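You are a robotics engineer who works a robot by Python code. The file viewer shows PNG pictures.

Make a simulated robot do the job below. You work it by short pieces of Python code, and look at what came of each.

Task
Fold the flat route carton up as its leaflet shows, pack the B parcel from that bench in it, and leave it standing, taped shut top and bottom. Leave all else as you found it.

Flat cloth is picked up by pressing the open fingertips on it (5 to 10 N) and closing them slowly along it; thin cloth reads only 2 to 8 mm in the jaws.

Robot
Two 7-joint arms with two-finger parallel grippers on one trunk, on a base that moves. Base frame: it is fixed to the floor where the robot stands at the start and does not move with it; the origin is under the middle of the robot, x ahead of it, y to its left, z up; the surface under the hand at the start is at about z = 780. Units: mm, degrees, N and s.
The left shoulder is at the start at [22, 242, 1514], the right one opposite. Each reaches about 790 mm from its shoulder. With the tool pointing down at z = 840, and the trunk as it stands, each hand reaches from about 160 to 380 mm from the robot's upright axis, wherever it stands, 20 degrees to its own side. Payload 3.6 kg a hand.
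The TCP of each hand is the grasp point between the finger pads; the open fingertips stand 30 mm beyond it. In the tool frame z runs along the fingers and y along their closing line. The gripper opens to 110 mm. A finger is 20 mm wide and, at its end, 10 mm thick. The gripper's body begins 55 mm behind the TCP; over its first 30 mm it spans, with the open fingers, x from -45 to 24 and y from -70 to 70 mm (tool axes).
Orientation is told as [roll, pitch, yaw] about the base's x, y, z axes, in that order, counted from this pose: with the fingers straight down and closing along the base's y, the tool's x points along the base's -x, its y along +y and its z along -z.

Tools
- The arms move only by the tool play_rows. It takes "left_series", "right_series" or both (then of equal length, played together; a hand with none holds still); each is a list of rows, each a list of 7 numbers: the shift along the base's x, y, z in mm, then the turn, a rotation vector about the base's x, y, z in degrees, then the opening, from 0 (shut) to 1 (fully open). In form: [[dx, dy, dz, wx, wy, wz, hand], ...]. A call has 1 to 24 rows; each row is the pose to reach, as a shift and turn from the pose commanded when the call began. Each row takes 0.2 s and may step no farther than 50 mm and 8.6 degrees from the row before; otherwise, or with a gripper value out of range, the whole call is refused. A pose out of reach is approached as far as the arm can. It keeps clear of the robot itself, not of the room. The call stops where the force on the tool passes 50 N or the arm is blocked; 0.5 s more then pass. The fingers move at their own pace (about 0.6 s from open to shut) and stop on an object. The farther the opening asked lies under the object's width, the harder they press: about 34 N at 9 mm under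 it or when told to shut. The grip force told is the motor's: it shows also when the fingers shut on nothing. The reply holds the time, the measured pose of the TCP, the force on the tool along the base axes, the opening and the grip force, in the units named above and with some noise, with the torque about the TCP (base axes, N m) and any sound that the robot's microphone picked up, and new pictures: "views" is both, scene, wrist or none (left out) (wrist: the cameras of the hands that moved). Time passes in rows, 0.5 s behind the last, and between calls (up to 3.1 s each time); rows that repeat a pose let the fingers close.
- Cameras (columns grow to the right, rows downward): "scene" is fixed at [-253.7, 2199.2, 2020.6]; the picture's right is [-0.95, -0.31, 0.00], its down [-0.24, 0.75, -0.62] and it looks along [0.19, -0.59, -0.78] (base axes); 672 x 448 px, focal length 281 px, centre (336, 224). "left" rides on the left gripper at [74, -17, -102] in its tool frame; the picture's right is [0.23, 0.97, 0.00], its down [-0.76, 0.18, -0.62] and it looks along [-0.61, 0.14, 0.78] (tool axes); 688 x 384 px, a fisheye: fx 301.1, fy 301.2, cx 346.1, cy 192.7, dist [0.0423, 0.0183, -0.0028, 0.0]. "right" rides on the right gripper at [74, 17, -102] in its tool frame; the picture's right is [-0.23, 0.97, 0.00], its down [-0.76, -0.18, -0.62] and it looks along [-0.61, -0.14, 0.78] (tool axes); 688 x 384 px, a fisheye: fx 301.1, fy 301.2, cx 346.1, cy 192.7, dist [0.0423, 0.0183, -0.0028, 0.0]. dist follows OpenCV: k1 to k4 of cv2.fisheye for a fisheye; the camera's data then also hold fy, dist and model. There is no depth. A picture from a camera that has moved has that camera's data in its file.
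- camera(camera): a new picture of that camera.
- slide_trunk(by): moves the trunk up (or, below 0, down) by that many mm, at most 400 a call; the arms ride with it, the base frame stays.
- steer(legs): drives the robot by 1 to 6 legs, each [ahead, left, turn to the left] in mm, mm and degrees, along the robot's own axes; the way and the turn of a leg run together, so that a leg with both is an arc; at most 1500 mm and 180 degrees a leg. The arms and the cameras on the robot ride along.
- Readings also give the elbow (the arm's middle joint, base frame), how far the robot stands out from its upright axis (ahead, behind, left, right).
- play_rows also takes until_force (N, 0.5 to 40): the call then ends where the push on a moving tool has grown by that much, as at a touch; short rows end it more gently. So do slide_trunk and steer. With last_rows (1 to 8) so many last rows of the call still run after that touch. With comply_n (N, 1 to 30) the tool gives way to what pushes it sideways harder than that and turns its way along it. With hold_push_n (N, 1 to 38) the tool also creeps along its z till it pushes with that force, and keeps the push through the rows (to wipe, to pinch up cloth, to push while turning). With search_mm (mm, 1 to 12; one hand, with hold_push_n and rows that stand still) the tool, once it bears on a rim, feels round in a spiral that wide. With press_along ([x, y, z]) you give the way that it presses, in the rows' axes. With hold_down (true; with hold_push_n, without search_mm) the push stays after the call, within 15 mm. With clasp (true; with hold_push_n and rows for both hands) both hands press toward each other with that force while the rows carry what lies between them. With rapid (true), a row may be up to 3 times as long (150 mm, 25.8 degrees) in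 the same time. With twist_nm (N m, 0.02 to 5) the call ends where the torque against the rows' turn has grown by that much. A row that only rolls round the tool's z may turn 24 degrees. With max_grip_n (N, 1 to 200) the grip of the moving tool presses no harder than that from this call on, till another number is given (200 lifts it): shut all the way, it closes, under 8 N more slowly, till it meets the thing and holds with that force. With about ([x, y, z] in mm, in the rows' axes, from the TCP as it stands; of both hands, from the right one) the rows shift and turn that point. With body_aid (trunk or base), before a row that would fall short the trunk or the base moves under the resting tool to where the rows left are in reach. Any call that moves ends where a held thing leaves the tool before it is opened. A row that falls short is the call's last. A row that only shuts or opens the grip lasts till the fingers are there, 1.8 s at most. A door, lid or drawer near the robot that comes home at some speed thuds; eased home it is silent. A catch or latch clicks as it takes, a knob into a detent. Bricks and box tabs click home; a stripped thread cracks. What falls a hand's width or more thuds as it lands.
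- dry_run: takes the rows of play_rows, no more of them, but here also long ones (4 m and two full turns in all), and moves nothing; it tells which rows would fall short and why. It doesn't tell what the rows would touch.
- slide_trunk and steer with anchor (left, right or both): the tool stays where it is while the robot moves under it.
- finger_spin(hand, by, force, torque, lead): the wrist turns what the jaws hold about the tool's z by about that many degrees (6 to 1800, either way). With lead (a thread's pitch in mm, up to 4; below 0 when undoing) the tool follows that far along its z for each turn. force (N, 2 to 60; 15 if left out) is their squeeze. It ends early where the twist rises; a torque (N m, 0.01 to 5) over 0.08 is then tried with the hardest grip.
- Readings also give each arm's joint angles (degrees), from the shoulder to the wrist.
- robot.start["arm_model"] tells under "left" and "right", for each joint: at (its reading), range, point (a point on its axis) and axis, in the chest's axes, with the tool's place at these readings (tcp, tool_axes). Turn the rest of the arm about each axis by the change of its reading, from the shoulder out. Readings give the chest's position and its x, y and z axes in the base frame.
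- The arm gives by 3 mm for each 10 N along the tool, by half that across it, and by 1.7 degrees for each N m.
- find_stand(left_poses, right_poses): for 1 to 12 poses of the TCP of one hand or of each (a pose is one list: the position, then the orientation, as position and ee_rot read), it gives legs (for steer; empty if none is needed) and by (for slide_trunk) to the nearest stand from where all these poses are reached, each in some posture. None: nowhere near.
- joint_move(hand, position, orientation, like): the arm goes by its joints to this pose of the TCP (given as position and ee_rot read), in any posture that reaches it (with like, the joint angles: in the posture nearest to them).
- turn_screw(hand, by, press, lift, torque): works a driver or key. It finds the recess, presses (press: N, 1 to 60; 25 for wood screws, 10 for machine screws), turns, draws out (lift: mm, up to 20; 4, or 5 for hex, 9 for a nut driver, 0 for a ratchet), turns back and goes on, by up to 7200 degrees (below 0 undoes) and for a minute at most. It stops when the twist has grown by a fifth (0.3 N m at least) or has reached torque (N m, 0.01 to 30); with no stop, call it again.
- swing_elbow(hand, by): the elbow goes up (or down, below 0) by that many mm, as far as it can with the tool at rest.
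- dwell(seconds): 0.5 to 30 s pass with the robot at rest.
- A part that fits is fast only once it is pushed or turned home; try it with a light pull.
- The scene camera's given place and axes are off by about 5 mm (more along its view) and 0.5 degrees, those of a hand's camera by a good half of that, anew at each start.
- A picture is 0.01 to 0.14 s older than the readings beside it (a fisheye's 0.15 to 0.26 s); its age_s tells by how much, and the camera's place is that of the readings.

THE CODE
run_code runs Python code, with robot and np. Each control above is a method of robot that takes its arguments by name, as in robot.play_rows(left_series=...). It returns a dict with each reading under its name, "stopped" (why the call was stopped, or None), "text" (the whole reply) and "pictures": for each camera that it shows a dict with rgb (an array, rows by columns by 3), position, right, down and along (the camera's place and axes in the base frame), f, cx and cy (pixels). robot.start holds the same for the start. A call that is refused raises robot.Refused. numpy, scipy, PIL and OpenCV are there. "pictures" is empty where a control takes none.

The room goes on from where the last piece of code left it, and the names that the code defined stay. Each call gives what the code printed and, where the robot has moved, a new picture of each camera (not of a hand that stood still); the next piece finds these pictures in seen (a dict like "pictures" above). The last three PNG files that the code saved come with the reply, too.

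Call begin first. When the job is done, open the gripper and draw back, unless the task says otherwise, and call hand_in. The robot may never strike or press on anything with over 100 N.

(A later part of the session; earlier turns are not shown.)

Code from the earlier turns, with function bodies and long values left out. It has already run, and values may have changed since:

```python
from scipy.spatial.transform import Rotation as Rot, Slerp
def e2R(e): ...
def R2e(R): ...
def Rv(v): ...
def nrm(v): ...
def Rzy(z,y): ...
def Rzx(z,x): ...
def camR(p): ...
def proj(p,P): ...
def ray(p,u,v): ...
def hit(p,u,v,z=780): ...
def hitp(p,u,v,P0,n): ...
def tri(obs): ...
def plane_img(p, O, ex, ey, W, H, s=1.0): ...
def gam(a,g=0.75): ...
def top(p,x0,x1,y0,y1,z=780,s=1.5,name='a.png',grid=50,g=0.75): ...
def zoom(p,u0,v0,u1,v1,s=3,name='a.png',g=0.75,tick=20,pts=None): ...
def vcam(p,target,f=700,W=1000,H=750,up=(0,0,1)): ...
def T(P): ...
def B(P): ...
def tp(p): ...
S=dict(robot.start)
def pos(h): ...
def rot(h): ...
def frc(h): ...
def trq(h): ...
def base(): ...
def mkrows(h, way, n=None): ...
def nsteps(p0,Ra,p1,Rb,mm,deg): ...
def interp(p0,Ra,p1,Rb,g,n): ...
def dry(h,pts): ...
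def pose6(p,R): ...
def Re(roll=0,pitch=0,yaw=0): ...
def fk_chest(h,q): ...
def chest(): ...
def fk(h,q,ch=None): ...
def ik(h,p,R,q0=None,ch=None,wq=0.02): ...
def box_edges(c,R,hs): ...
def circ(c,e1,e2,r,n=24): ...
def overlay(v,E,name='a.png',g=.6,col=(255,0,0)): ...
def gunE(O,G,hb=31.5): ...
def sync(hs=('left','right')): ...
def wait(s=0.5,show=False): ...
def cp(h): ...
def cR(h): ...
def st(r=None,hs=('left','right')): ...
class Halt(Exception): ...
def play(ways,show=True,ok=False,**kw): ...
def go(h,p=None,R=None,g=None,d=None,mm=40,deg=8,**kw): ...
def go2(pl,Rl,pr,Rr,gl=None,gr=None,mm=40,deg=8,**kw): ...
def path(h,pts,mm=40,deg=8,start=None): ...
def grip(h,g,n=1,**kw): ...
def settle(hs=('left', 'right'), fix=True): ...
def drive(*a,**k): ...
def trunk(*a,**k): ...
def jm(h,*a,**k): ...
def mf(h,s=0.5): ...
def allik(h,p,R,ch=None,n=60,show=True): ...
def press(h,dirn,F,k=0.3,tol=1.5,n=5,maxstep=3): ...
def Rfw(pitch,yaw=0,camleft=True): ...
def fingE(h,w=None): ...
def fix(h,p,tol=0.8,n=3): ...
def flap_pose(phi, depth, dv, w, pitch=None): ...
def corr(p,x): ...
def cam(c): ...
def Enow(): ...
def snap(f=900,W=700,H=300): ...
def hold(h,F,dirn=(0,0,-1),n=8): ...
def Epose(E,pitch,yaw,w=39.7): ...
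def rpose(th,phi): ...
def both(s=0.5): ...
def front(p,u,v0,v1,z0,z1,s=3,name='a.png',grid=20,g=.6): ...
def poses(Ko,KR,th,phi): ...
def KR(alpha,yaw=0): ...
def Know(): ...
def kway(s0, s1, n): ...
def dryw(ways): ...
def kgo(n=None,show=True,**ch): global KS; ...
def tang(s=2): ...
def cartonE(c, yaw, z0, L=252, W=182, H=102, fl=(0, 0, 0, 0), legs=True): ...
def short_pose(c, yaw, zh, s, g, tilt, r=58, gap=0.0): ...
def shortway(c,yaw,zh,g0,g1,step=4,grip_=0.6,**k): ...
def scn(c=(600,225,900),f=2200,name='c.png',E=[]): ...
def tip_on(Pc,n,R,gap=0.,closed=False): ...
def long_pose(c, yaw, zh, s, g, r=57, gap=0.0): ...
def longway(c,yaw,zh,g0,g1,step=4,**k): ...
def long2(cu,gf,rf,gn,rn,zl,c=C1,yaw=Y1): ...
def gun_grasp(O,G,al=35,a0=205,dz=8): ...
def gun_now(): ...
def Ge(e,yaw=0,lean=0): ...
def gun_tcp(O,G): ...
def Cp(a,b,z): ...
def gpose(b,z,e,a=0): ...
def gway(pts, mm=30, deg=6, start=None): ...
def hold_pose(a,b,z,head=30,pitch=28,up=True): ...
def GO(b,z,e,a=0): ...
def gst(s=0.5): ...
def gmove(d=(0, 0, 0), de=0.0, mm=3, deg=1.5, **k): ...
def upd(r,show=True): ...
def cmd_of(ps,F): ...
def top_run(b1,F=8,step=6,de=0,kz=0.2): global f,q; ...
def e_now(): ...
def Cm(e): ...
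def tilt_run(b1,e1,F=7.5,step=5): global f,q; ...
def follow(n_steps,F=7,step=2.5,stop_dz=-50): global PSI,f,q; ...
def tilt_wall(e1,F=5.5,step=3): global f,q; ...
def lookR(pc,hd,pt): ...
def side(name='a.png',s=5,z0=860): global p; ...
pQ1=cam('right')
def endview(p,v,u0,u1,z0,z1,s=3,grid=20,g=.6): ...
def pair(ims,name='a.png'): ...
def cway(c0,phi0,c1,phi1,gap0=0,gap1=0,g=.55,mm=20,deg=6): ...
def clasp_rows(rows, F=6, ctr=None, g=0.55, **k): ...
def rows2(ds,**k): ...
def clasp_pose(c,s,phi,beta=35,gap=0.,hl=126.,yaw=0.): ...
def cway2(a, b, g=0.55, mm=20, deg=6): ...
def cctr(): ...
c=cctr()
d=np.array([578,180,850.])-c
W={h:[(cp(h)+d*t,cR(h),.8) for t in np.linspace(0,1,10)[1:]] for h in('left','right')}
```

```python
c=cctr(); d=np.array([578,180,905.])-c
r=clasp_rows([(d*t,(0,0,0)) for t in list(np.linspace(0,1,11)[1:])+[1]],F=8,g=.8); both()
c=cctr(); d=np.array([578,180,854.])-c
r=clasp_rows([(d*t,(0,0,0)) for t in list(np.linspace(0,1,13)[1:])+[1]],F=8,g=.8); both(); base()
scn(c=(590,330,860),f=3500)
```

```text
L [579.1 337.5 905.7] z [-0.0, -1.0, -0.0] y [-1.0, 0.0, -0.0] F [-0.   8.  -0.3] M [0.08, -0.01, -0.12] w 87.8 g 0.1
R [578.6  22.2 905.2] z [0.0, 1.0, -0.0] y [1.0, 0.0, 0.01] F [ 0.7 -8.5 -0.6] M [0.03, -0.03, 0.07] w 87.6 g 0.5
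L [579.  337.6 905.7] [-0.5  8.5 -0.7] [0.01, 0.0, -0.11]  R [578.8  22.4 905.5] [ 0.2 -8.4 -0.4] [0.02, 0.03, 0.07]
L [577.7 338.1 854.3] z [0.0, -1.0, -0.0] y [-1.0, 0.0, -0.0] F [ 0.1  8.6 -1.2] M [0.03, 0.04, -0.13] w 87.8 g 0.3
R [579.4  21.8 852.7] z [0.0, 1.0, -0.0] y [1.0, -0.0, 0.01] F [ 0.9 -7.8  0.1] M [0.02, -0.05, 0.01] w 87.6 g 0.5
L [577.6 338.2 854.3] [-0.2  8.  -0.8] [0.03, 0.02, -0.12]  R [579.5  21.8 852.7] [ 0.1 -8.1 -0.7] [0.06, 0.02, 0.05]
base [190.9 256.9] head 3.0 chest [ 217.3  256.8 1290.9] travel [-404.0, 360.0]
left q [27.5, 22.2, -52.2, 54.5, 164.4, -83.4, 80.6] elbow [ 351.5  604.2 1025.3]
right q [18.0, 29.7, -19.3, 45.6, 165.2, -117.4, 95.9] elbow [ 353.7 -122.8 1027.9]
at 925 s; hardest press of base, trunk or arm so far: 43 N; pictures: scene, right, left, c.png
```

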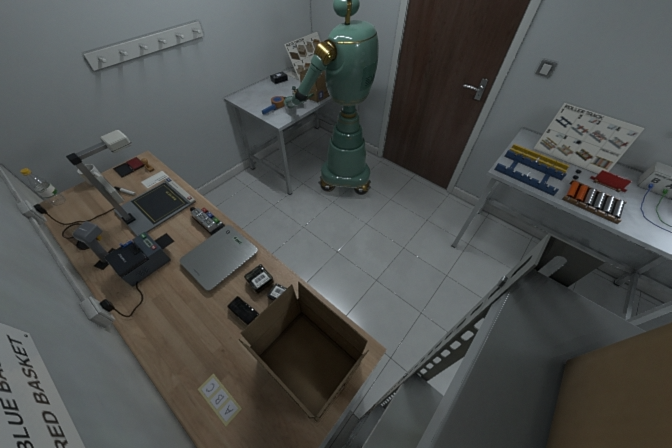

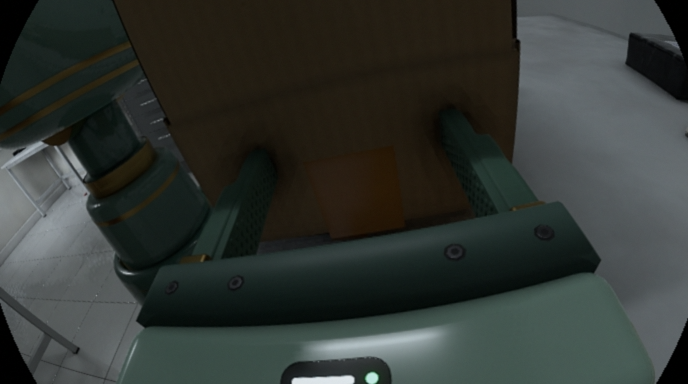

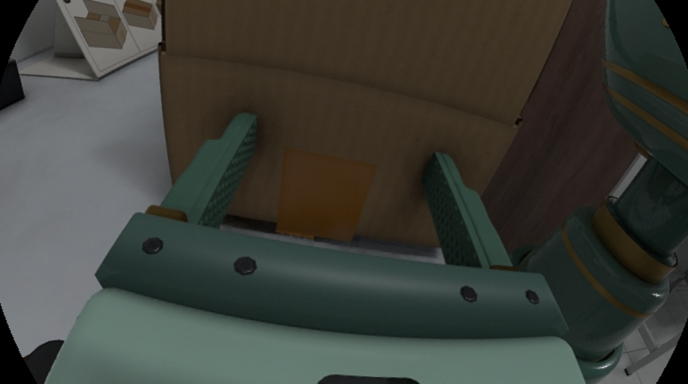

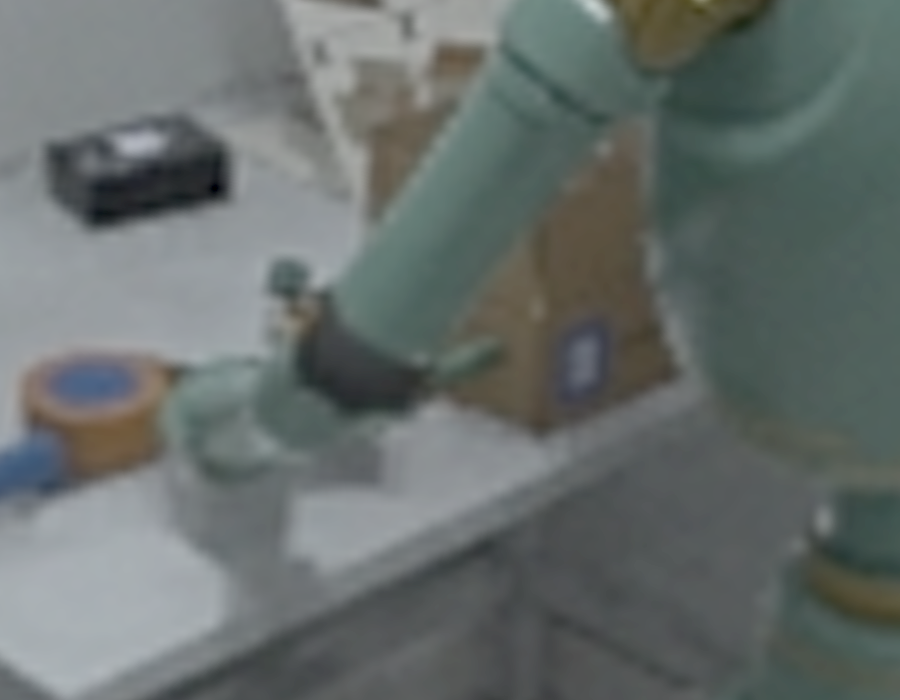

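```python
r=clasp_rows([((0,0,-z),(0,0,0)) for z in (2,4,6,7,7)],F=6,g=.8); a,b=both()
for i in range(5):
    if a[2]+b[2]>0.5: break
    r=clasp_rows([((0,0,-z),(0,0,0)) for z in (1,2,2)],F=6,g=.8); a,b=both()
print(S['hardest press of base, trunk or arm so far'])
```

```text
L [577.4 338.1 847.6] z [-0.0, -1.0, -0.0] y [-1.0, 0.0, -0.0] F [-0.5  6.9 -0.6] M [0.08, -0.01, -0.1] w 87.8 g 0.0
R [577.4  21.4 845. ] z [0.0, 1.0, -0.0] y [1.0, 0.0, 0.01] F [-0.3 -6.7  0.2] M [0.04, -0.0, 0.11] w 87.6 g 0.2
L [577.4 338.1 847.6] [-0.1  6.5 -1. ] [0.01, 0.02, -0.08]  R [577.4  21.4 845. ] [-0.1 -6.7 -0.4] [0.03, 0.03, 0.09]
L [577.6 339.1 845.2] z [-0.0, -1.0, -0.0] y [-1.0, 0.0, -0.0] F [-0.8  5.7 -1.4] M [0.06, -0.07, -0.15] w 87.8 g 0.1
R [578.7  20.5 844.9] z [0.0, 1.0, -0.0] y [1.0, -0.0, 0.01] F [-0.6 -3.9 -0.3] M [0.03, -0.04, 0.04] w 87.6 g 0.3
L [577.7 339.1 845.2] [-0.   5.3 -0.4] [0.04, -0.06, -0.12]  R [578.7  20.4 844.8] [ 0.6 -4.7  0.2] [0.02, -0.02, 0.03]
L [576.6 339.6 844.9] z [-0.0, -1.0, 0.0] y [-1.0, -0.0, -0.0] F [-0.6  6.2  3.7] M [-0.06, 0.01, -0.05] w 87.6 g 0.0
R [577.7  21.1 843.4] z [0.0, 1.0, 0.0] y [1.0, -0.0, 0.01] F [-1.  -5.7  3.9] M [0.09, 0.07, 0.08] w 87.5 g 0.1
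L [576.6 339.6 844.9] [-0.6  5.8  2.8] [-0.06, 0.03, -0.08]  R [577.7  21.2 843.4] [-0.5 -6.   3.4] [0.09, 0.01, 0.09]
43 N
at 929 s; hardest press of base, trunk or arm so far: 43 N; pictures: scene, right, left
```

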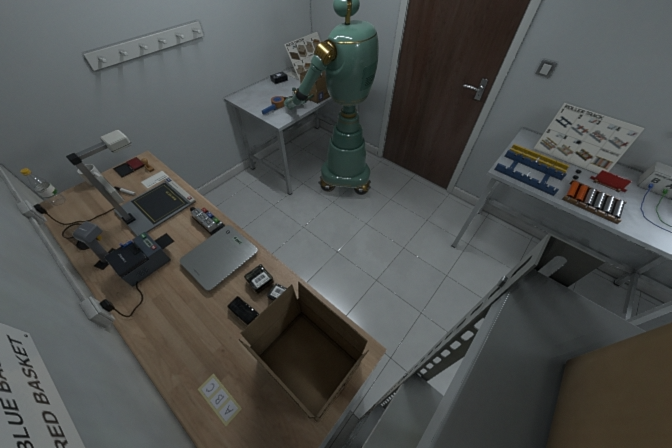

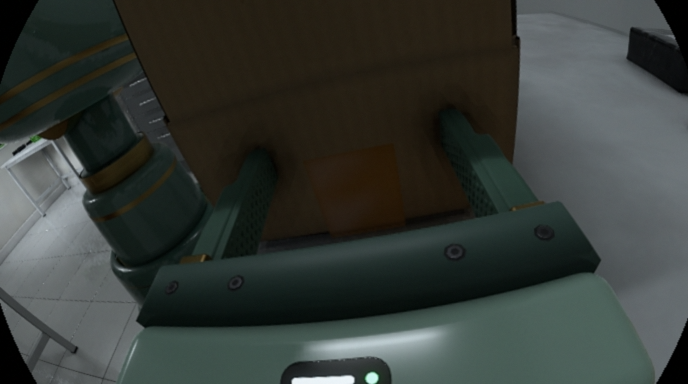

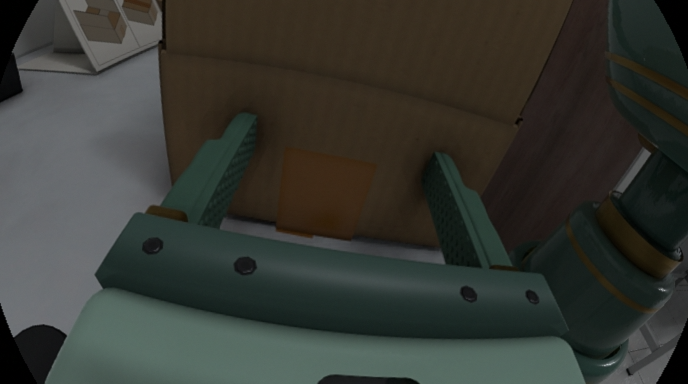

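```python
sync()
go2(cp('left')+[0,4,1],None,cp('right')+[0,-4,1],None,mm=1.5,show=False)
go2(cp('left')+[-5,14,12],None,cp('right')+[-5,-14,12],None,mm=5)
W={h:path(h,[(cp(h)+[0,s*15,100],None),(cp(h)+[30,s*15,200],Rzx((0.45,-s*0.6,-0.66),(0.2,-s*0.6,0.7)))],mm=25,deg=6) for h,s in(('left',1),('right',-1))}
print([len(w) for w in W.values()])
if dryw(W): play(W)
base()
for u_,v_ in[(350,82),(380,77),(420,71),(460,67)]: print(hit(pQ1,u_,v_,780.5))
```

```text
L [571.4 352.7 856.9] z [0.0, -1.0, 0.0] y [-1.0, -0.0, -0.0] F [-0.1  0.7 -0.1] M [-0.04, 0.01, 0.0] w 88.0 g 0.0
R [572.1   6.5 856. ] z [0.0, 1.0, -0.0] y [1.0, -0.0, 0.01] F [-0.4 -0.1 -0.4] M [-0.02, 0.03, 0.01] w 87.5 g 0.1
  off left [-0.2 -4.9 -1. ] mm 0.2 deg
  off right [-0.5  3.3 -0.4] mm 0.2 deg
[14, 14]
left hand would fall short: row 13, 14 (row 13: joint 7 at its end (1 is at the shoulder); short by 10.0 mm and 5.0 degrees; another posture of the arm reaches the last pose; with body_aid the robot looks for a place from which the rows are in reach)
base [190.9 256.9] head 3.0 chest [ 218.   257.5 1289.2] travel [-404.0, 360.0]
left q [21.3, 20.2, -37.1, 57.4, 153.8, -90.3, 88.8] elbow [ 330.1  600.1 1009.5]
right q [15.9, 25.3, -3.1, 45.8, 158.3, -128.6, 105.5] elbow [ 346.9 -108.  1016.5]
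[1161.3  343.8  780.5]
[1161.6  267.3  780.5]
[1163.   166.2  780.5]
[1161.2   64.5  780.5]
at 932 s; hardest press of base, trunk or arm so far: 43 N; pictures: scene, right, left
```

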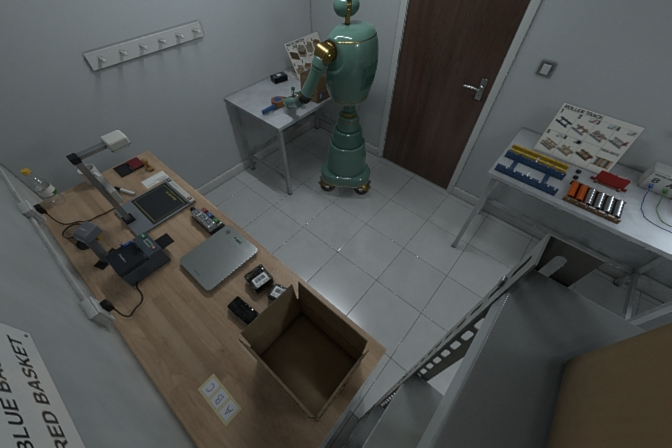

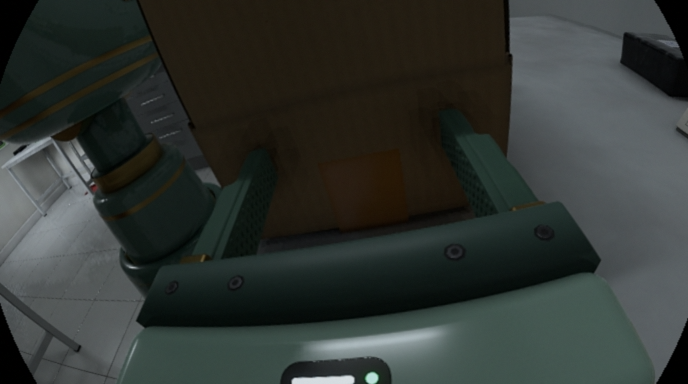

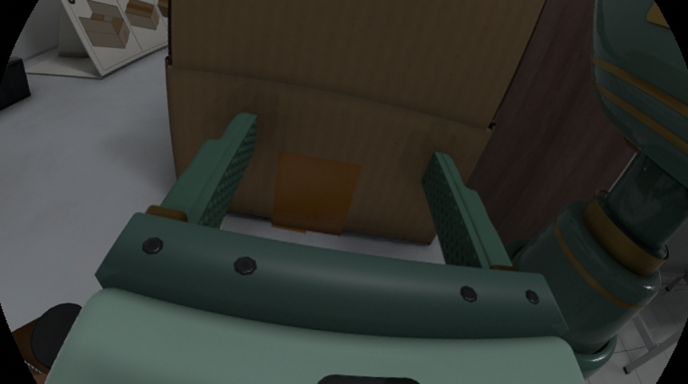

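```python
go2(cp('left')+[0,5,50],None,cp('right')+[0,-5,50],None,mm=15,show=False)
go2(cp('left')+[0,20,50],None,cp('right')+[0,-15,50],None,mm=15,show=False)
trunk(130); base()
Rd=Rzx((0,0.35,-0.94),(0,0.94,0.35))
print(Rot.from_matrix(cR('right').T@Rd).as_rotvec(degrees=True))
for xs in(1,-1):
    for pp in[(590,130,1110),(580,180,830)]:
        print(xs,pp); _=allik('right',pp,Rzx((0,0,-1),(0,xs,0)),n=15)
```

```text
L [ 572.9  378.4 1087.1] z [-0.0, -1.0, 0.0] y [-1.0, 0.0, -0.0] F [-0.8 -0.1  0.4] M [-0.02, 0.03, 0.02] w 88.0 g 0.0
R [ 573.5  -12.7 1084.4] z [0.0, 1.0, 0.0] y [1.0, -0.0, 0.01] F [-0.1  0.7  0.9] M [-0.02, 0.01, -0.03] w 87.5 g 0.0
base [190.9 256.9] head 3.0 chest [ 199.3  255.7 1420.4] travel [-534.0, 230.0]
left q [20.0, 32.2, -38.2, 79.2, 155.6, -81.0, 100.1] elbow [ 310.6  656.6 1168.7]
right q [7.6, 34.0, -2.1, 69.5, 164.1, -119.2, 118.4] elbow [ 299.6 -151.5 1164.6]
base [190.9 256.9] head 3.0 chest [ 199.   255.8 1420.5] travel [-534.0, 230.0]
left q [20.0, 32.2, -38.1, 79.3, 155.6, -81.0, 100.2] elbow [ 307.1  653.7 1169. ]
right q [7.6, 34.0, -2.1, 69.6, 164.1, -119.1, 118.5] elbow [ 298.1 -153.8 1167.9]
[  0.2 -69.7   0.2]
1 (590, 130, 1110)
[  41   28  -50  109  108 -144 -152] elbow [ 436 -100 1214]
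[  36   23  -42  109  155  158 -103] elbow [ 422  -79 1191]
[  56   35  -69  109 -158  121  -62] elbow [ 467 -131 1274]
[  91   35 -112  109 -121   82  -34] elbow [ 510 -127 1408]
1 (580, 180, 830)
[ 15 -15  -4  57  11 -86 130] elbow [ 325  104 1135]
[ 23   4 -44  57  43 -85 153] elbow [ 367   24 1138]
[ 15 -20   5  57   3 -84 124] elbow [ 323  124 1141]
[ 28   8 -58  57  52 -81 159] elbow [ 389    5 1150]
[ 39  12 -82  57  66 -72 166] elbow [ 427   -9 1177]
[  15  -20    7   57  133   83 -105] elbow [ 323  127 1142]
[  34   11  -72   57 -162   76  -59] elbow [ 412   -5 1165]
-1 (590, 130, 1110)
[  41   28  -50  109  108 -144   28] elbow [ 437 -100 1214]
[  95   33 -118  109  106  -76   11] elbow [ 514 -120 1426]
-1 (580, 180, 830)
[ 15 -12  -9  57  15 -87 -47] elbow [ 328   93 1132]
[ 30   9 -63  57  55 -79 -20] elbow [ 396    1 1155]
[ 47  12 -98  57  75 -64 -11] elbow [ 452   -8 1200]
[ 18  -3 -27  57 159  87  93] elbow [ 344   54 1131]
[  34   11  -72   57 -162   76  121] elbow [ 412   -5 1165]
[  46   12  -98   57 -140   64  134] elbow [ 452   -8 1199]
at 937 s; hardest press of base, trunk or arm so far: 43 N; pictures: scene, right, left
```

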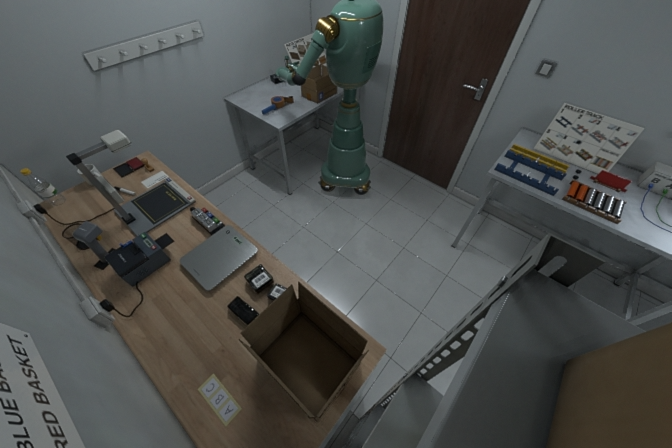

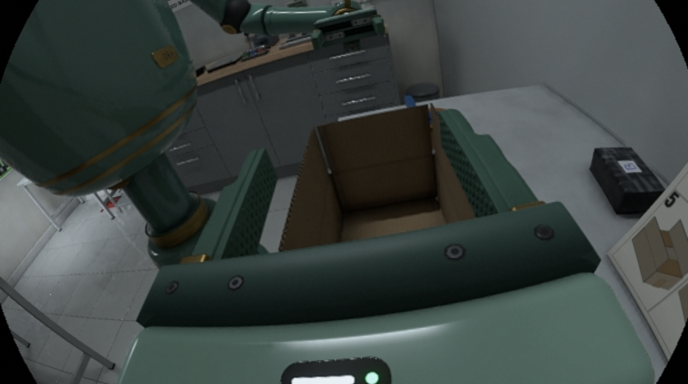

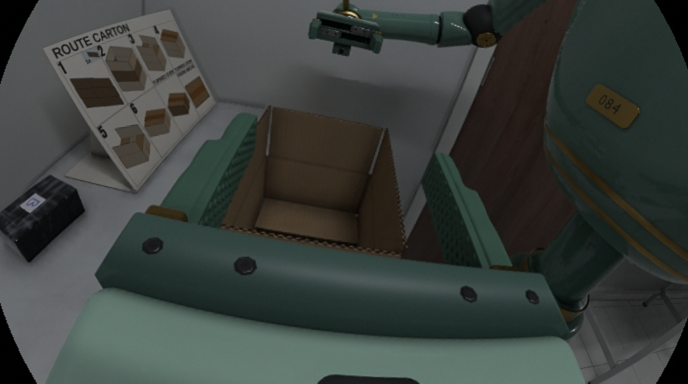

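```python
w=[(cp('right'),cR('right')@Rv([0,0,a]),1.0) for a in np.linspace(0,150,11)[1:]]
qq,e=ik('right',cp('right'),cR('right')@Rv([0,0,20])); print(np.round(qq),S['right_joint angles'])
sg=1 if qq[6]<S['right_joint angles'][6] else -1
w=[(cp('right'),cR('right')@Rv([0,0,sg*a]),1.0) for a in np.linspace(0,180,13)[1:]]
if dryw({'right':w}): play({'right':w})
Rd=Rzx((0.2,0.2,-0.96),(0,-1,0))
w=path('right',[((660,20,1080),Rd)])
if dryw({'right':w}): play({'right':w})
base()
drive(225,430,30); drive(295,440,55); base(); st()
```

```text
[   8.   30.    3.   69.  162. -124.  143.] [7.6, 34.0, -2.1, 69.6, 164.1, -119.1, 118.5]
every row is in reach
R [ 573.   -14.3 1084.4] z [-0.01, 1.0, 0.01] y [-1.0, -0.01, -0.01] F [-0.5 -0.3  0.6] M [-0.0, -0.02, 0.02] w 109.5 g 0.0
every row is in reach
R [ 660.7   18.8 1080.6] z [0.2, 0.2, -0.96] y [-0.98, -0.0, -0.2] F [ 0.8  0.3 -0.5] M [-0.02, 0.01, 0.04] w 109.5 g 0.0
base [190.9 256.9] head 3.0 chest [ 199.3  256.3 1420.4] travel [-534.0, 230.0]
left q [20.0, 32.2, -38.2, 79.2, 155.6, -81.0, 100.1] elbow [ 308.7  656.  1169.9]
right q [20.0, 12.0, -0.5, 102.1, 75.9, -137.2, -28.4] elbow [ 361.8  -42.3 1141.5]
L [ 504.   712.5 1087.5] z [0.47, -0.88, 0.0] y [-0.88, -0.47, 0.0] F [ 0.6 -0.6  0.7] M [0.0, -0.03, 0.01] w 88.0 g 0.1
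R [ 751.7  437.  1080.1] z [0.08, 0.27, -0.96] y [-0.87, -0.46, -0.2] F [ 0.2 -0.2  0.3] M [0.03, -0.02, -0.03] w 109.5 g 0.2
base [226.2 427.2] head 30.9 chest [ 231.6  428.9 1418.9] travel [-534.0, 229.0]
left q [19.9, 32.2, -38.2, 79.2, 155.7, -81.0, 100.3] elbow [ 140.5  835.4 1165.8]
right q [20.0, 12.0, -0.5, 102.0, 76.0, -137.2, -28.5] elbow [ 515.5  242.  1143.9]
L [ 431.5  815.2 1088.1] z [0.79, -0.62, 0.0] y [-0.62, -0.79, 0.0] F [-0.2 -0.3  0.9] M [-0.01, 0.01, -0.01] w 88.0 g 0.0
R [ 771.3  663.3 1080.6] z [-0.04, 0.28, -0.96] y [-0.6, -0.77, -0.2] F [-0.2 -0.6  0.9] M [0.02, -0.0, 0.0] w 109.5 g 0.1
base [294.6 439.9] head 55.1 chest [ 298.6  446.7 1420.3] travel [-534.0, 229.0]
left q [19.9, 32.2, -38.2, 79.2, 155.7, -81.0, 100.3] elbow [  49.8  777.8 1168.6]
right q [20.0, 12.0, -0.5, 102.0, 76.0, -137.2, -28.5] elbow [ 633.7  392.2 1142.1]
base [294.5 439.9] head 55.1 chest [ 298.6  447.  1420.3] travel [-534.0, 229.0]
left q [19.9, 32.2, -38.2, 79.2, 155.7, -81.1, 100.3] elbow [  49.8  777.8 1168.6]
right q [20.0, 12.0, -0.5, 102.1, 76.0, -137.1, -28.5] elbow [ 633.7  392.2 1142.1]
L [ 431.9  815.4 1088. ] z [0.79, -0.62, 0.0] y [-0.62, -0.79, 0.0] F [-0.8 -1.1  0.1] M [-0.02, -0.01, -0.05] w 88.0 g 0.0
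R [ 771.6  663.  1080.5] z [-0.04, 0.28, -0.96] y [-0.6, -0.77, -0.2] F [-0.4  0.   1.4] M [0.01, -0.01, 0.01] w 109.5 g 0.1
at 946 s; hardest press of base, trunk or arm so far: 43 N; pictures: scene, right, left
```

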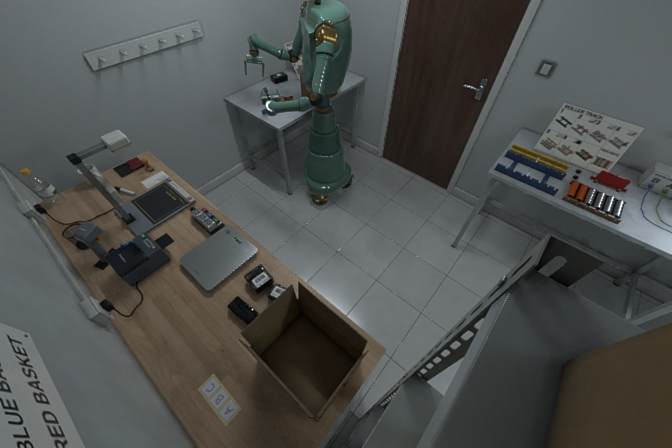

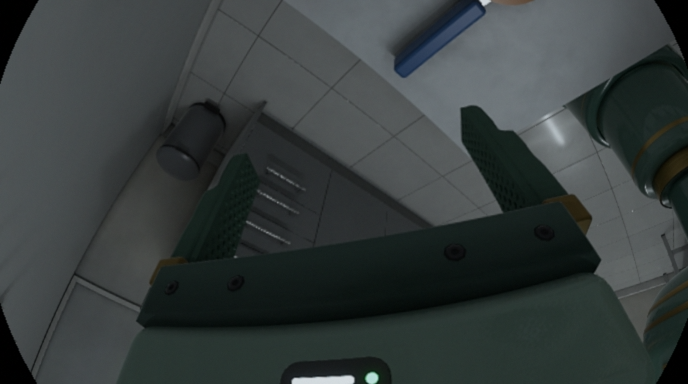

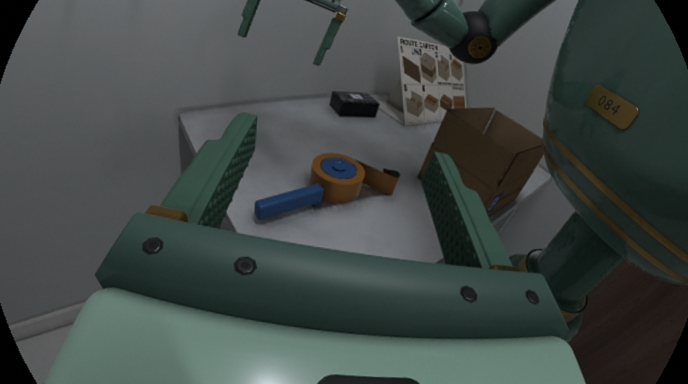

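```python
pO1=cam('left')
go('right',d=(0,0,50)); trunk(-80); base()
PC=np.array([1038,226,820.])
for xs in(1,-1):
    for pp,yw in[(PC,-13),(PC+[0,0,200],-13),((700,200,1080),0),((578,180,1060),0),((578,180,825),0)]:
        Rt=Rv([0,0,yw])@Rzx((0,0,-1),(0,xs,0))
        qq,e=ik('right',np.array(pp,float),Rt,q0=[20,40,-30,70,60,-90,100 if xs>0 else -60]); print(xs,pp,np.round(qq),round(e,1),fk('right',qq)[2][3])
pair([zoom(pO1,320,20,480,140,s=4,name=None,g=.6),zoom(pQ1,440,0,600,160,s=3,name=None,g=.6)])
```

```text
R [ 770.6  663.4 1129.2] z [-0.04, 0.28, -0.96] y [-0.6, -0.77, -0.2] F [ 0.7 -0.8  1.1] M [-0.01, 0.01, 0.01] w 109.5 g 0.0
L [ 432.5  815.4 1007.8] z [0.79, -0.62, 0.0] y [-0.62, -0.79, 0.0] F [-1.5 -0.8  0. ] M [-0.01, 0.01, -0.02] w 88.0 g 0.0
R [ 770.   664.9 1051. ] z [-0.04, 0.28, -0.96] y [-0.6, -0.77, -0.2] F [-0.4 -1.2  0.3] M [-0.0, -0.02, -0.06] w 109.5 g 0.1
base [294.4 439.8] head 55.1 chest [ 302.9  454.7 1341. ] travel [-454.0, 309.0]
left q [20.6, 33.9, -39.5, 81.6, 156.3, -78.9, 99.0] elbow [  47.8  786.6 1090.2]
right q [42.7, 51.0, -44.5, 108.4, 94.8, -102.2, -13.7] elbow [ 787.7  327.6 1192.4]
base [294.4 439.8] head 55.1 chest [ 303.2  455.  1341. ] travel [-454.0, 309.0]
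left q [20.6, 33.9, -39.5, 81.5, 156.3, -79.0, 98.9] elbow [  47.8  786.6 1090.2]
right q [42.6, 50.9, -44.4, 108.4, 94.8, -102.2, -13.8] elbow [ 790.7  325.  1190.9]
1 [1038.  226.  820.] [ 27.  52.  -3.  11.  76. -69. 116.] 23.6 [ 772.6  279.7 1174.3]
1 [1038.  226. 1020.] [  -5.   64.   28.   59.   95. -113.  155.] 0.0 [ 752.8  175.9 1214.6]
1 (700, 200, 1080) [ -64.   17.   73.  142.  115. -127.  170.] 10.5 [ 458.2   49.2 1217.3]
1 (578, 180, 1060) [ -64.  -14.   76.  142.  108. -122.  137.] 53.6 [ 312.6  128.4 1210.7]
1 (578, 180, 825) [-62.  -4.  31. 117.  50. -70. 129.] 0.0 [ 351.3  114.3 1182.8]
-1 [1038.  226.  820.] [ 27.  52. -10.  11.  83. -68. -63.] 23.7 [ 772.6  279.6 1174.2]
-1 [1038.  226. 1020.] [  -4.   64.   28.   59.   94. -113.  -25.] 0.0 [ 752.6  177.  1212.9]
-1 (700, 200, 1080) [ -64.   18.   73.  142.  116. -128.   -8.] 9.4 [ 463.7   47.8 1218.2]
-1 (578, 180, 1060) [  36.  140. -134.  142.   12.   -8.   16.] 53.4 [ 609.6   92.  1516.5]
-1 (578, 180, 825) [-64.  68. -28. 117.  -0. -41.  55.] 0.1 [ 683.3   80.6 1265.7]
at 950 s; hardest press of base, trunk or arm so far: 43 N; pictures: scene, right, left, a.png
```

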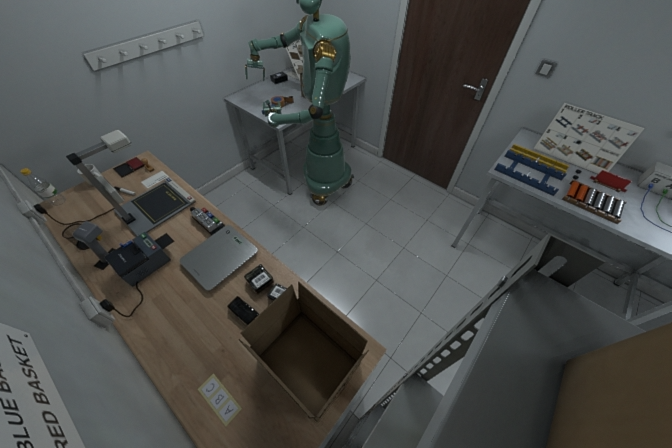

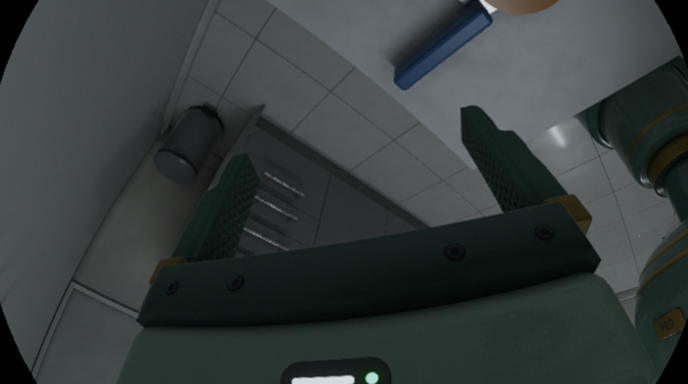

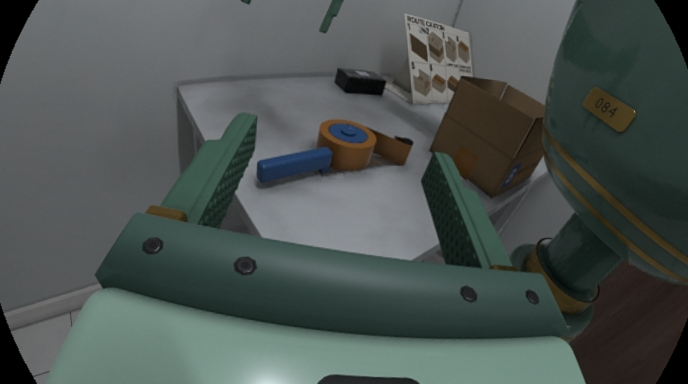

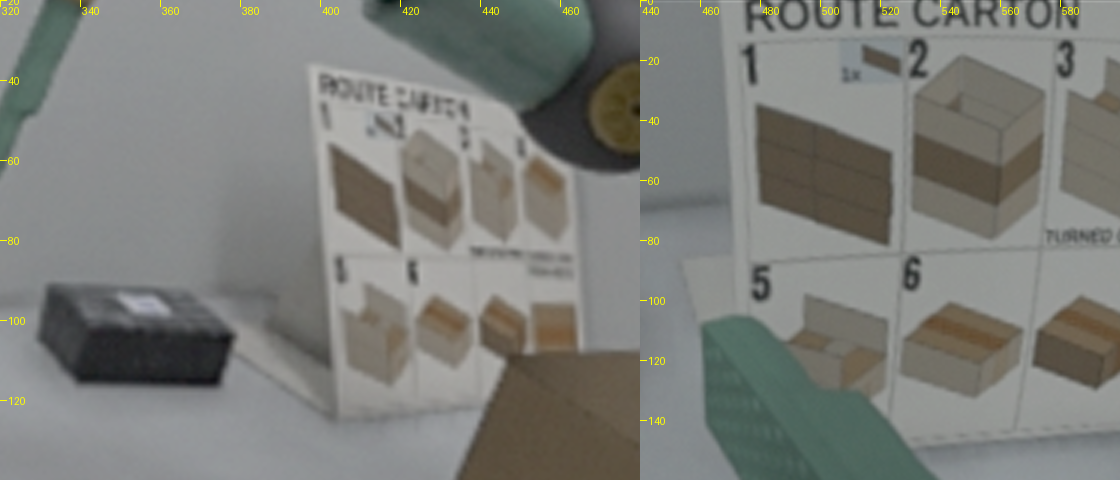

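```python
print('leaflet corner',hit(pO1,403.5,125,780.5),'base back',hit(pQ1,454,86,780.5))
o=pO1['position']; d=ray(pO1,397,36); print('top',o+d*(105-o[1])/d[1])
print([hit(pO1,u_,v_,780.5) for u_,v_ in[(339.5,115.5),(375,116),(330,104)]])
drive(303,410,55); 
Rt=Rv([0,0,-13])@Rv([-10,0,0])@Rzx((0,0,-1),(0,-1,0)); print(Rt)
w=path('right',[((900,450,1060),Rv([0,0,20])@Rt),((1000,300,1040),Rt)])
if dryw({'right':w}): play({'right':w})
trunk(-85); base(); st()
```

```text
leaflet corner [914.1  95.2 780.5] base back [1098.7   95.1  780.5]
top [1049.8  105.  1047.1]
[array([1017.6,  294.5,  780.5]), array([990.5, 161.6, 780.5]), array([1101.4,  272.5,  780.5])]
L [ 440.2  787.2 1007. ] z [0.79, -0.62, 0.0] y [-0.62, -0.79, 0.0] F [-0.4  0.2 -0.5] M [-0.04, -0.02, 0.02] w 88.0 g 0.0
R [ 778.6  634.3 1050.3] z [-0.04, 0.28, -0.96] y [-0.6, -0.77, -0.2] F [0.2 0.4 0.5] M [-0.02, -0.01, -0.03] w 109.5 g 0.0
base [302.5 413.6] head 55.2 chest [ 311.9  425.7 1341.5] travel [-454.0, 309.0]
left q [20.5, 33.9, -39.5, 81.6, 156.3, -78.9, 98.9] elbow [  56.3  755.9 1090.7]
right q [42.6, 50.9, -44.4, 108.4, 94.8, -102.2, -13.8] elbow [ 798.6  297.6 1188.1]
[[-0.2 -1.  -0. ]
 [-1.   0.2 -0.2]
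 [ 0.2  0.  -1. ]]
every row is in reach
R [ 997.6  297.2 1040.5] z [-0.04, -0.17, -0.98] y [-0.97, 0.23, 0.0] F [-0.3  0.4  0. ] M [-0.04, 0.02, 0.02] w 109.5 g 0.0
  off right [-2.4 -2.8  0.5] mm 0.1 deg
L [440.3 784.7 923. ] z [0.79, -0.62, 0.0] y [-0.62, -0.79, 0.0] F [-0.3 -0.  -0.5] M [-0.04, 0.0, 0.0] w 88.0 g 0.0
R [998.4 297.9 955.8] z [-0.04, -0.18, -0.98] y [-0.97, 0.23, -0.01] F [-0.4  0.5 -0.8] M [0.05, -0.03, -0.03] w 109.5 g 0.1
base [302.5 413.6] head 55.2 chest [ 322.7  438.4 1256.4] travel [-369.0, 394.0]
left q [20.6, 35.9, -39.6, 85.7, 155.8, -76.4, 97.8] elbow [  47.5  765.1 1007.5]
right q [20.1, 90.8, -36.8, 82.7, 115.5, -92.1, -1.2] elbow [ 803.5  161.3 1249.3]
base [302.5 413.6] head 55.2 chest [ 322.1  438.4 1257.5] travel [-369.0, 394.0]
left q [20.7, 35.7, -39.7, 85.4, 155.9, -76.6, 97.7] elbow [  49.8  766.9 1008.9]
right q [20.0, 90.7, -36.8, 82.7, 115.5, -92.1, -1.2] elbow [ 803.5  161.3 1249.3]
L [442.2 786.8 921.3] z [0.79, -0.62, 0.0] y [-0.62, -0.79, 0.0] F [ 0.7 -0.4 -0.1] M [-0.03, 0.04, 0.0] w 88.0 g 0.1
R [1000.2  299.   956.2] z [-0.04, -0.18, -0.98] y [-0.97, 0.23, -0.01] F [-0.7  0.  -0.4] M [-0.01, 0.01, -0.03] w 109.5 g 0.0
at 957 s; hardest press of base, trunk or arm so far: 43 N; pictures: scene, right, left
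```

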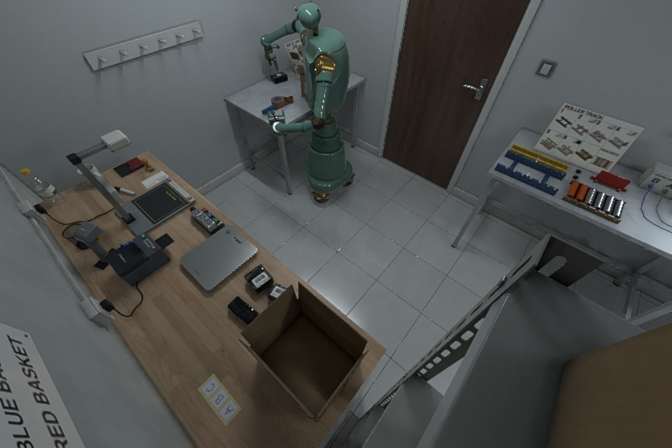

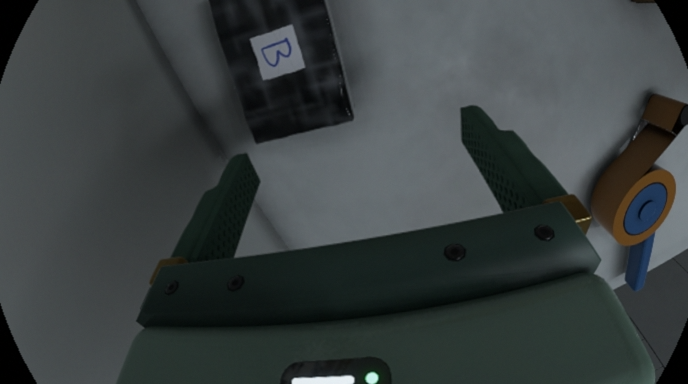

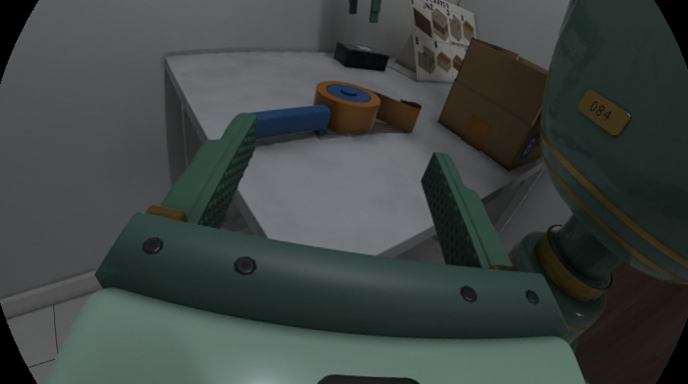

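```python
pQ2=cam('right')
go('right',(1038,245,905),Rt,mm=20); settle('right'); base()
pQ3=cam('right')
P,e=tri([(pQ2,353,120),(pQ1,367.2,113.5)]); print('near-left top corner',P,e)
P,e=tri([(pQ2,256,142),(pQ1,373,83)]); print('far-left top corner',P,e)
pair([top(pQ2,960,1120,130,330,z=828,s=3,name=None,grid=20,g=.45),top(pQ3,960,1120,130,330,z=828,s=3,name=None,grid=20,g=.45)])
```

```text
R [1039.1  245.1  904.4] z [-0.04, -0.17, -0.99] y [-0.97, 0.22, 0.01] F [ 0.7  0.7 -0.6] M [-0.0, 0.01, -0.03] w 109.5 g 0.2
err {'right': array([ 1.2, -0.2, -0.3])}
base [302.5 413.6] head 55.2 chest [ 322.2  438.5 1257.5] travel [-369.0, 394.0]
left q [20.7, 35.7, -39.7, 85.4, 155.9, -76.6, 97.7] elbow [  49.8  766.9 1008.9]
right q [18.9, 83.3, -37.3, 63.9, 112.5, -87.0, -18.2] elbow [ 801.3  168.  1207.9]
near-left top corner [1005.3  302.1  832.9] [0.2 0.1]
far-left top corner [1084.   282.1  839.8] [0.4 0.2]
at 960 s; hardest press of base, trunk or arm so far: 43 N; pictures: scene, right, a.png
```

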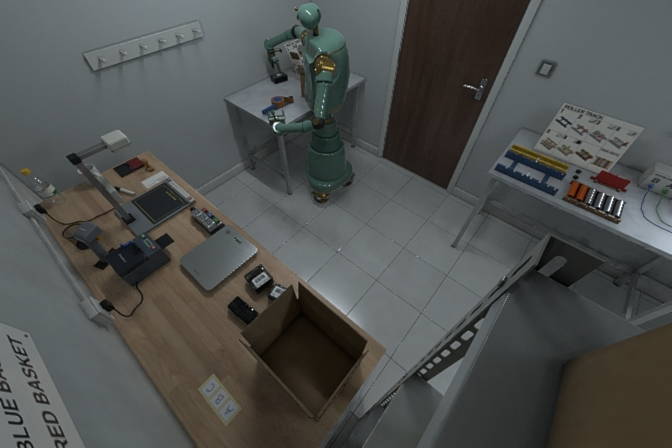

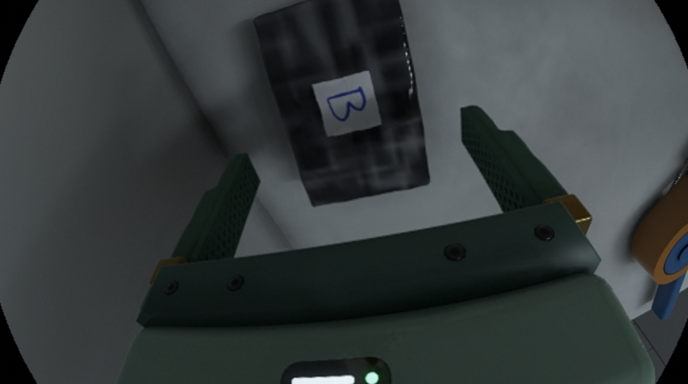

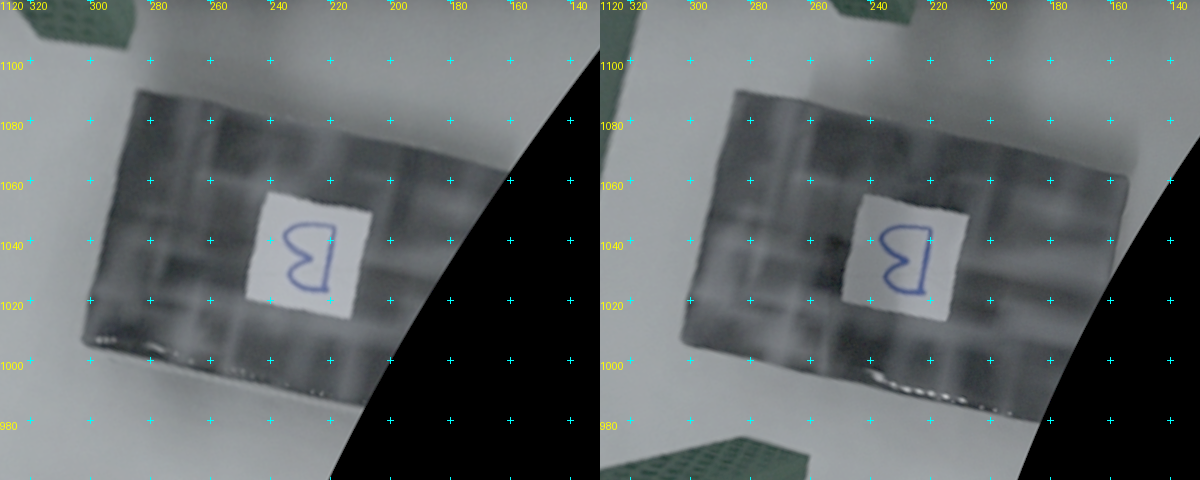

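```python
Rt=Rv([0,0,-12.2])@Rv([-10,0,0])@Rzx((0,0,-1),(0,-1,0)); PC=np.array([1034,229.,820])
w=path('right',[(PC-Rt[:,2]*48,Rt),(PC,Rt)],mm=10)
if dryw({'right':w}):
    go('right',PC-Rt[:,2]*48,Rt,mm=12); fix('right',PC-Rt[:,2]*48)
    r=go('right',d=Rt[:,2]*48,mm=5,until_force=6); wait(); print(pos('right'),mf('right'))
base()
```

```text
every row is in reach
R [1032.9  240.4  866.7] z [-0.03, -0.16, -0.99] y [-0.98, 0.22, -0.0] F [-0.5 -0.5 -0.2] M [0.01, 0.01, -0.01] w 109.5 g 0.0
  off right [-2.8  3.3 -0.6] mm 0.4 deg
right at [1036.3  238.6  867.4]
R [1035.2  227.7  819.1] z [-0.03, -0.16, -0.99] y [-0.98, 0.21, -0.0] F [ 0.8 -0.1  0.2] M [-0.01, -0.04, 0.02] w 109.5 g 0.0
[1035.1  227.6  819.3] [0.  0.2 0.2]
base [302.5 413.6] head 55.2 chest [ 322.2  438.5 1257.5] travel [-369.0, 394.0]
left q [20.7, 35.7, -39.7, 85.4, 155.9, -76.6, 97.7] elbow [  49.8  766.9 1008.9]
right q [19.2, 71.1, -37.9, 48.9, 104.1, -78.5, -29.6] elbow [ 799.5  188.4 1145.8]
at 967 s; hardest press of base, trunk or arm so far: 43 N; pictures: scene, right
```

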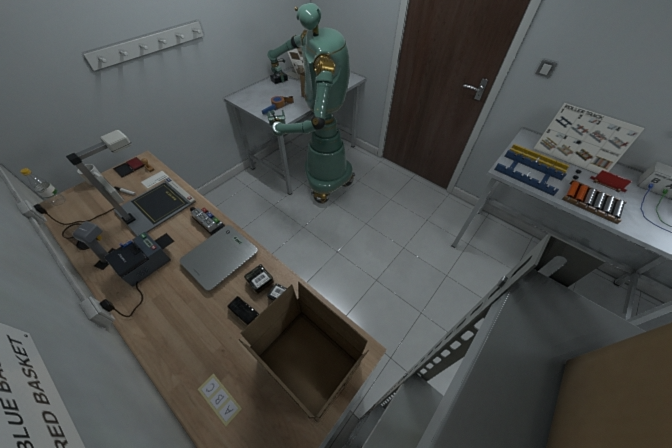

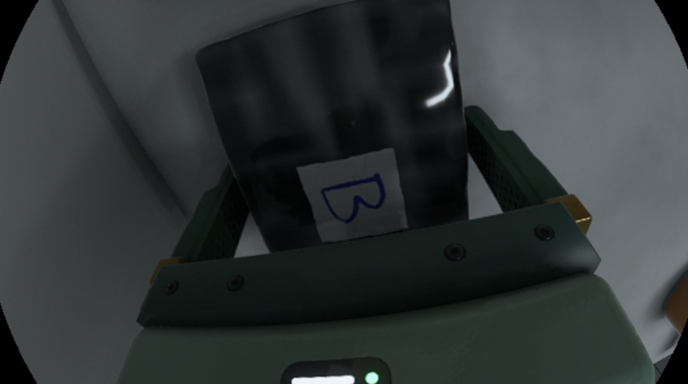

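```python
grip('right',0.62,n=3,max_grip_n=22); wait(); PGR=(pos('right').copy(),rot('right').copy())
go('right',d=(0,0,22),mm=5); print(mf('right',1.0),trq('right'),S['right_grip_width'])
```

```text
R [1035.5  227.6  819.3] z [-0.04, -0.16, -0.99] y [-0.98, 0.21, 0.0] F [ 0.1 -0.5  1.9] M [0.0, 0.15, 0.0] w 91.9 g 19.7
R [1033.5  226.9  841.5] z [-0.04, -0.16, -0.99] y [-0.98, 0.21, 0.0] F [-0.4 -0.1 -3.3] M [-0.01, -0.01, 0.0] w 91.9 g 20.1
[ 0.2 -0.1 -3.1] [-0. -0.  0.] 91.9
at 971 s; hardest press of base, trunk or arm so far: 43 N; pictures: scene, right, left
```

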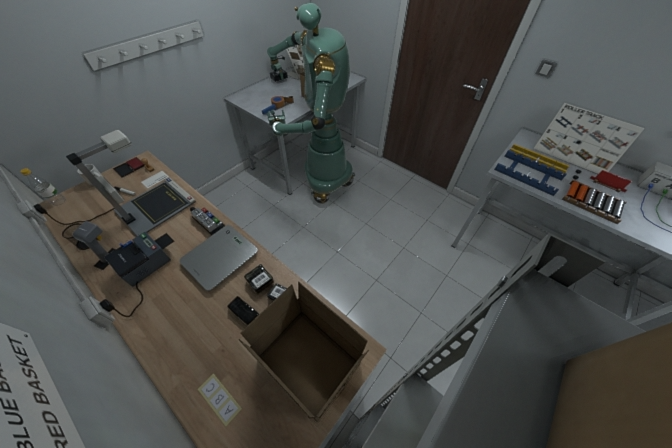

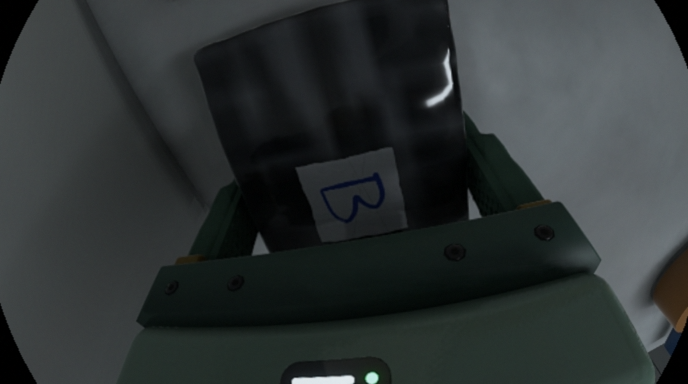

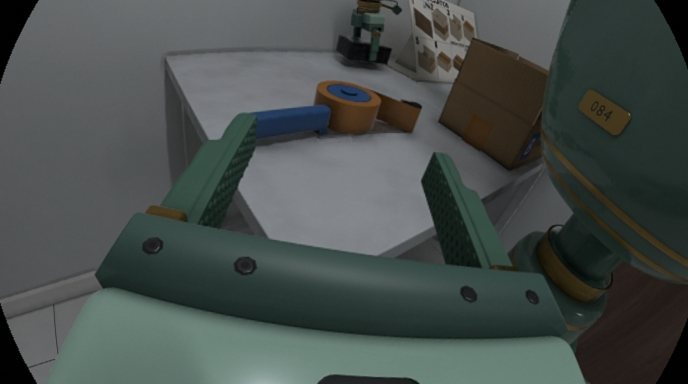

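```python
w=path('right',[((1020,280,870),None),((940,380,920),None)],mm=25)
if dryw({'right':w}): play({'right':w})
trunk(220); base()
Rp=Rv([0,0,30])@Rv([-10,0,0])@Rzx((0,0,-1),(0,-1,0))
w=path('right',[((800,480,1090),Rp)],mm=30)
if dryw({'right':w}): play({'right':w})
base()
```

```text
every row is in reach
R [938.4 380.3 917.9] z [-0.04, -0.16, -0.99] y [-0.98, 0.21, 0.0] F [ 0.6  1.  -3.2] M [0.01, 0.04, -0.01] w 91.9 g 19.6
L [ 442.6  785.3 1142.1] z [0.79, -0.62, 0.0] y [-0.62, -0.79, 0.0] F [-0.4 -0.6  1.3] M [0.01, 0.01, -0.02] w 88.0 g 0.0
R [ 938.3  380.6 1137.6] z [-0.04, -0.16, -0.99] y [-0.98, 0.21, 0.0] F [ 0.   0.2 -3.1] M [-0.0, 0.05, 0.0] w 91.9 g 19.8
base [302.5 413.6] head 55.2 chest [ 304.9  414.9 1474.5] travel [-589.0, 174.0]
left q [21.0, 32.9, -40.6, 78.4, 157.4, -80.1, 99.0] elbow [  59.3  752.7 1229.2]
right q [30.1, 75.4, -43.8, 88.3, 107.7, -104.0, 18.5] elbow [ 794.1  174.  1398.5]
base [302.5 413.6] head 55.2 chest [ 304.8  414.8 1474.6] travel [-589.0, 174.0]
left q [21.0, 32.9, -40.6, 78.4, 157.4, -80.1, 99.0] elbow [  59.3  752.7 1229.2]
right q [30.2, 75.5, -43.8, 88.3, 107.7, -104.0, 18.5] elbow [ 797.1  176.3 1398.1]
every row is in reach
R [ 802.1  481.2 1088.1] z [0.09, -0.15, -0.98] y [-0.87, -0.5, -0.0] F [ 0.3 -0.3 -3.1] M [-0.01, -0.03, 0.01] w 91.9 g 19.0
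  off right [ 2.1  1.2 -1.9] mm 0.2 deg
base [302.5 413.6] head 55.2 chest [ 304.8  414.7 1474.6] travel [-589.0, 174.0]
left q [21.0, 32.9, -40.6, 78.4, 157.4, -80.1, 99.0] elbow [  59.3  752.7 1229.2]
right q [30.3, 60.3, -52.1, 108.0, 91.3, -110.6, 11.5] elbow [ 787.1  225.8 1330.5]
at 979 s; hardest press of base, trunk or arm so far: 43 N; pictures: scene, right, left
```

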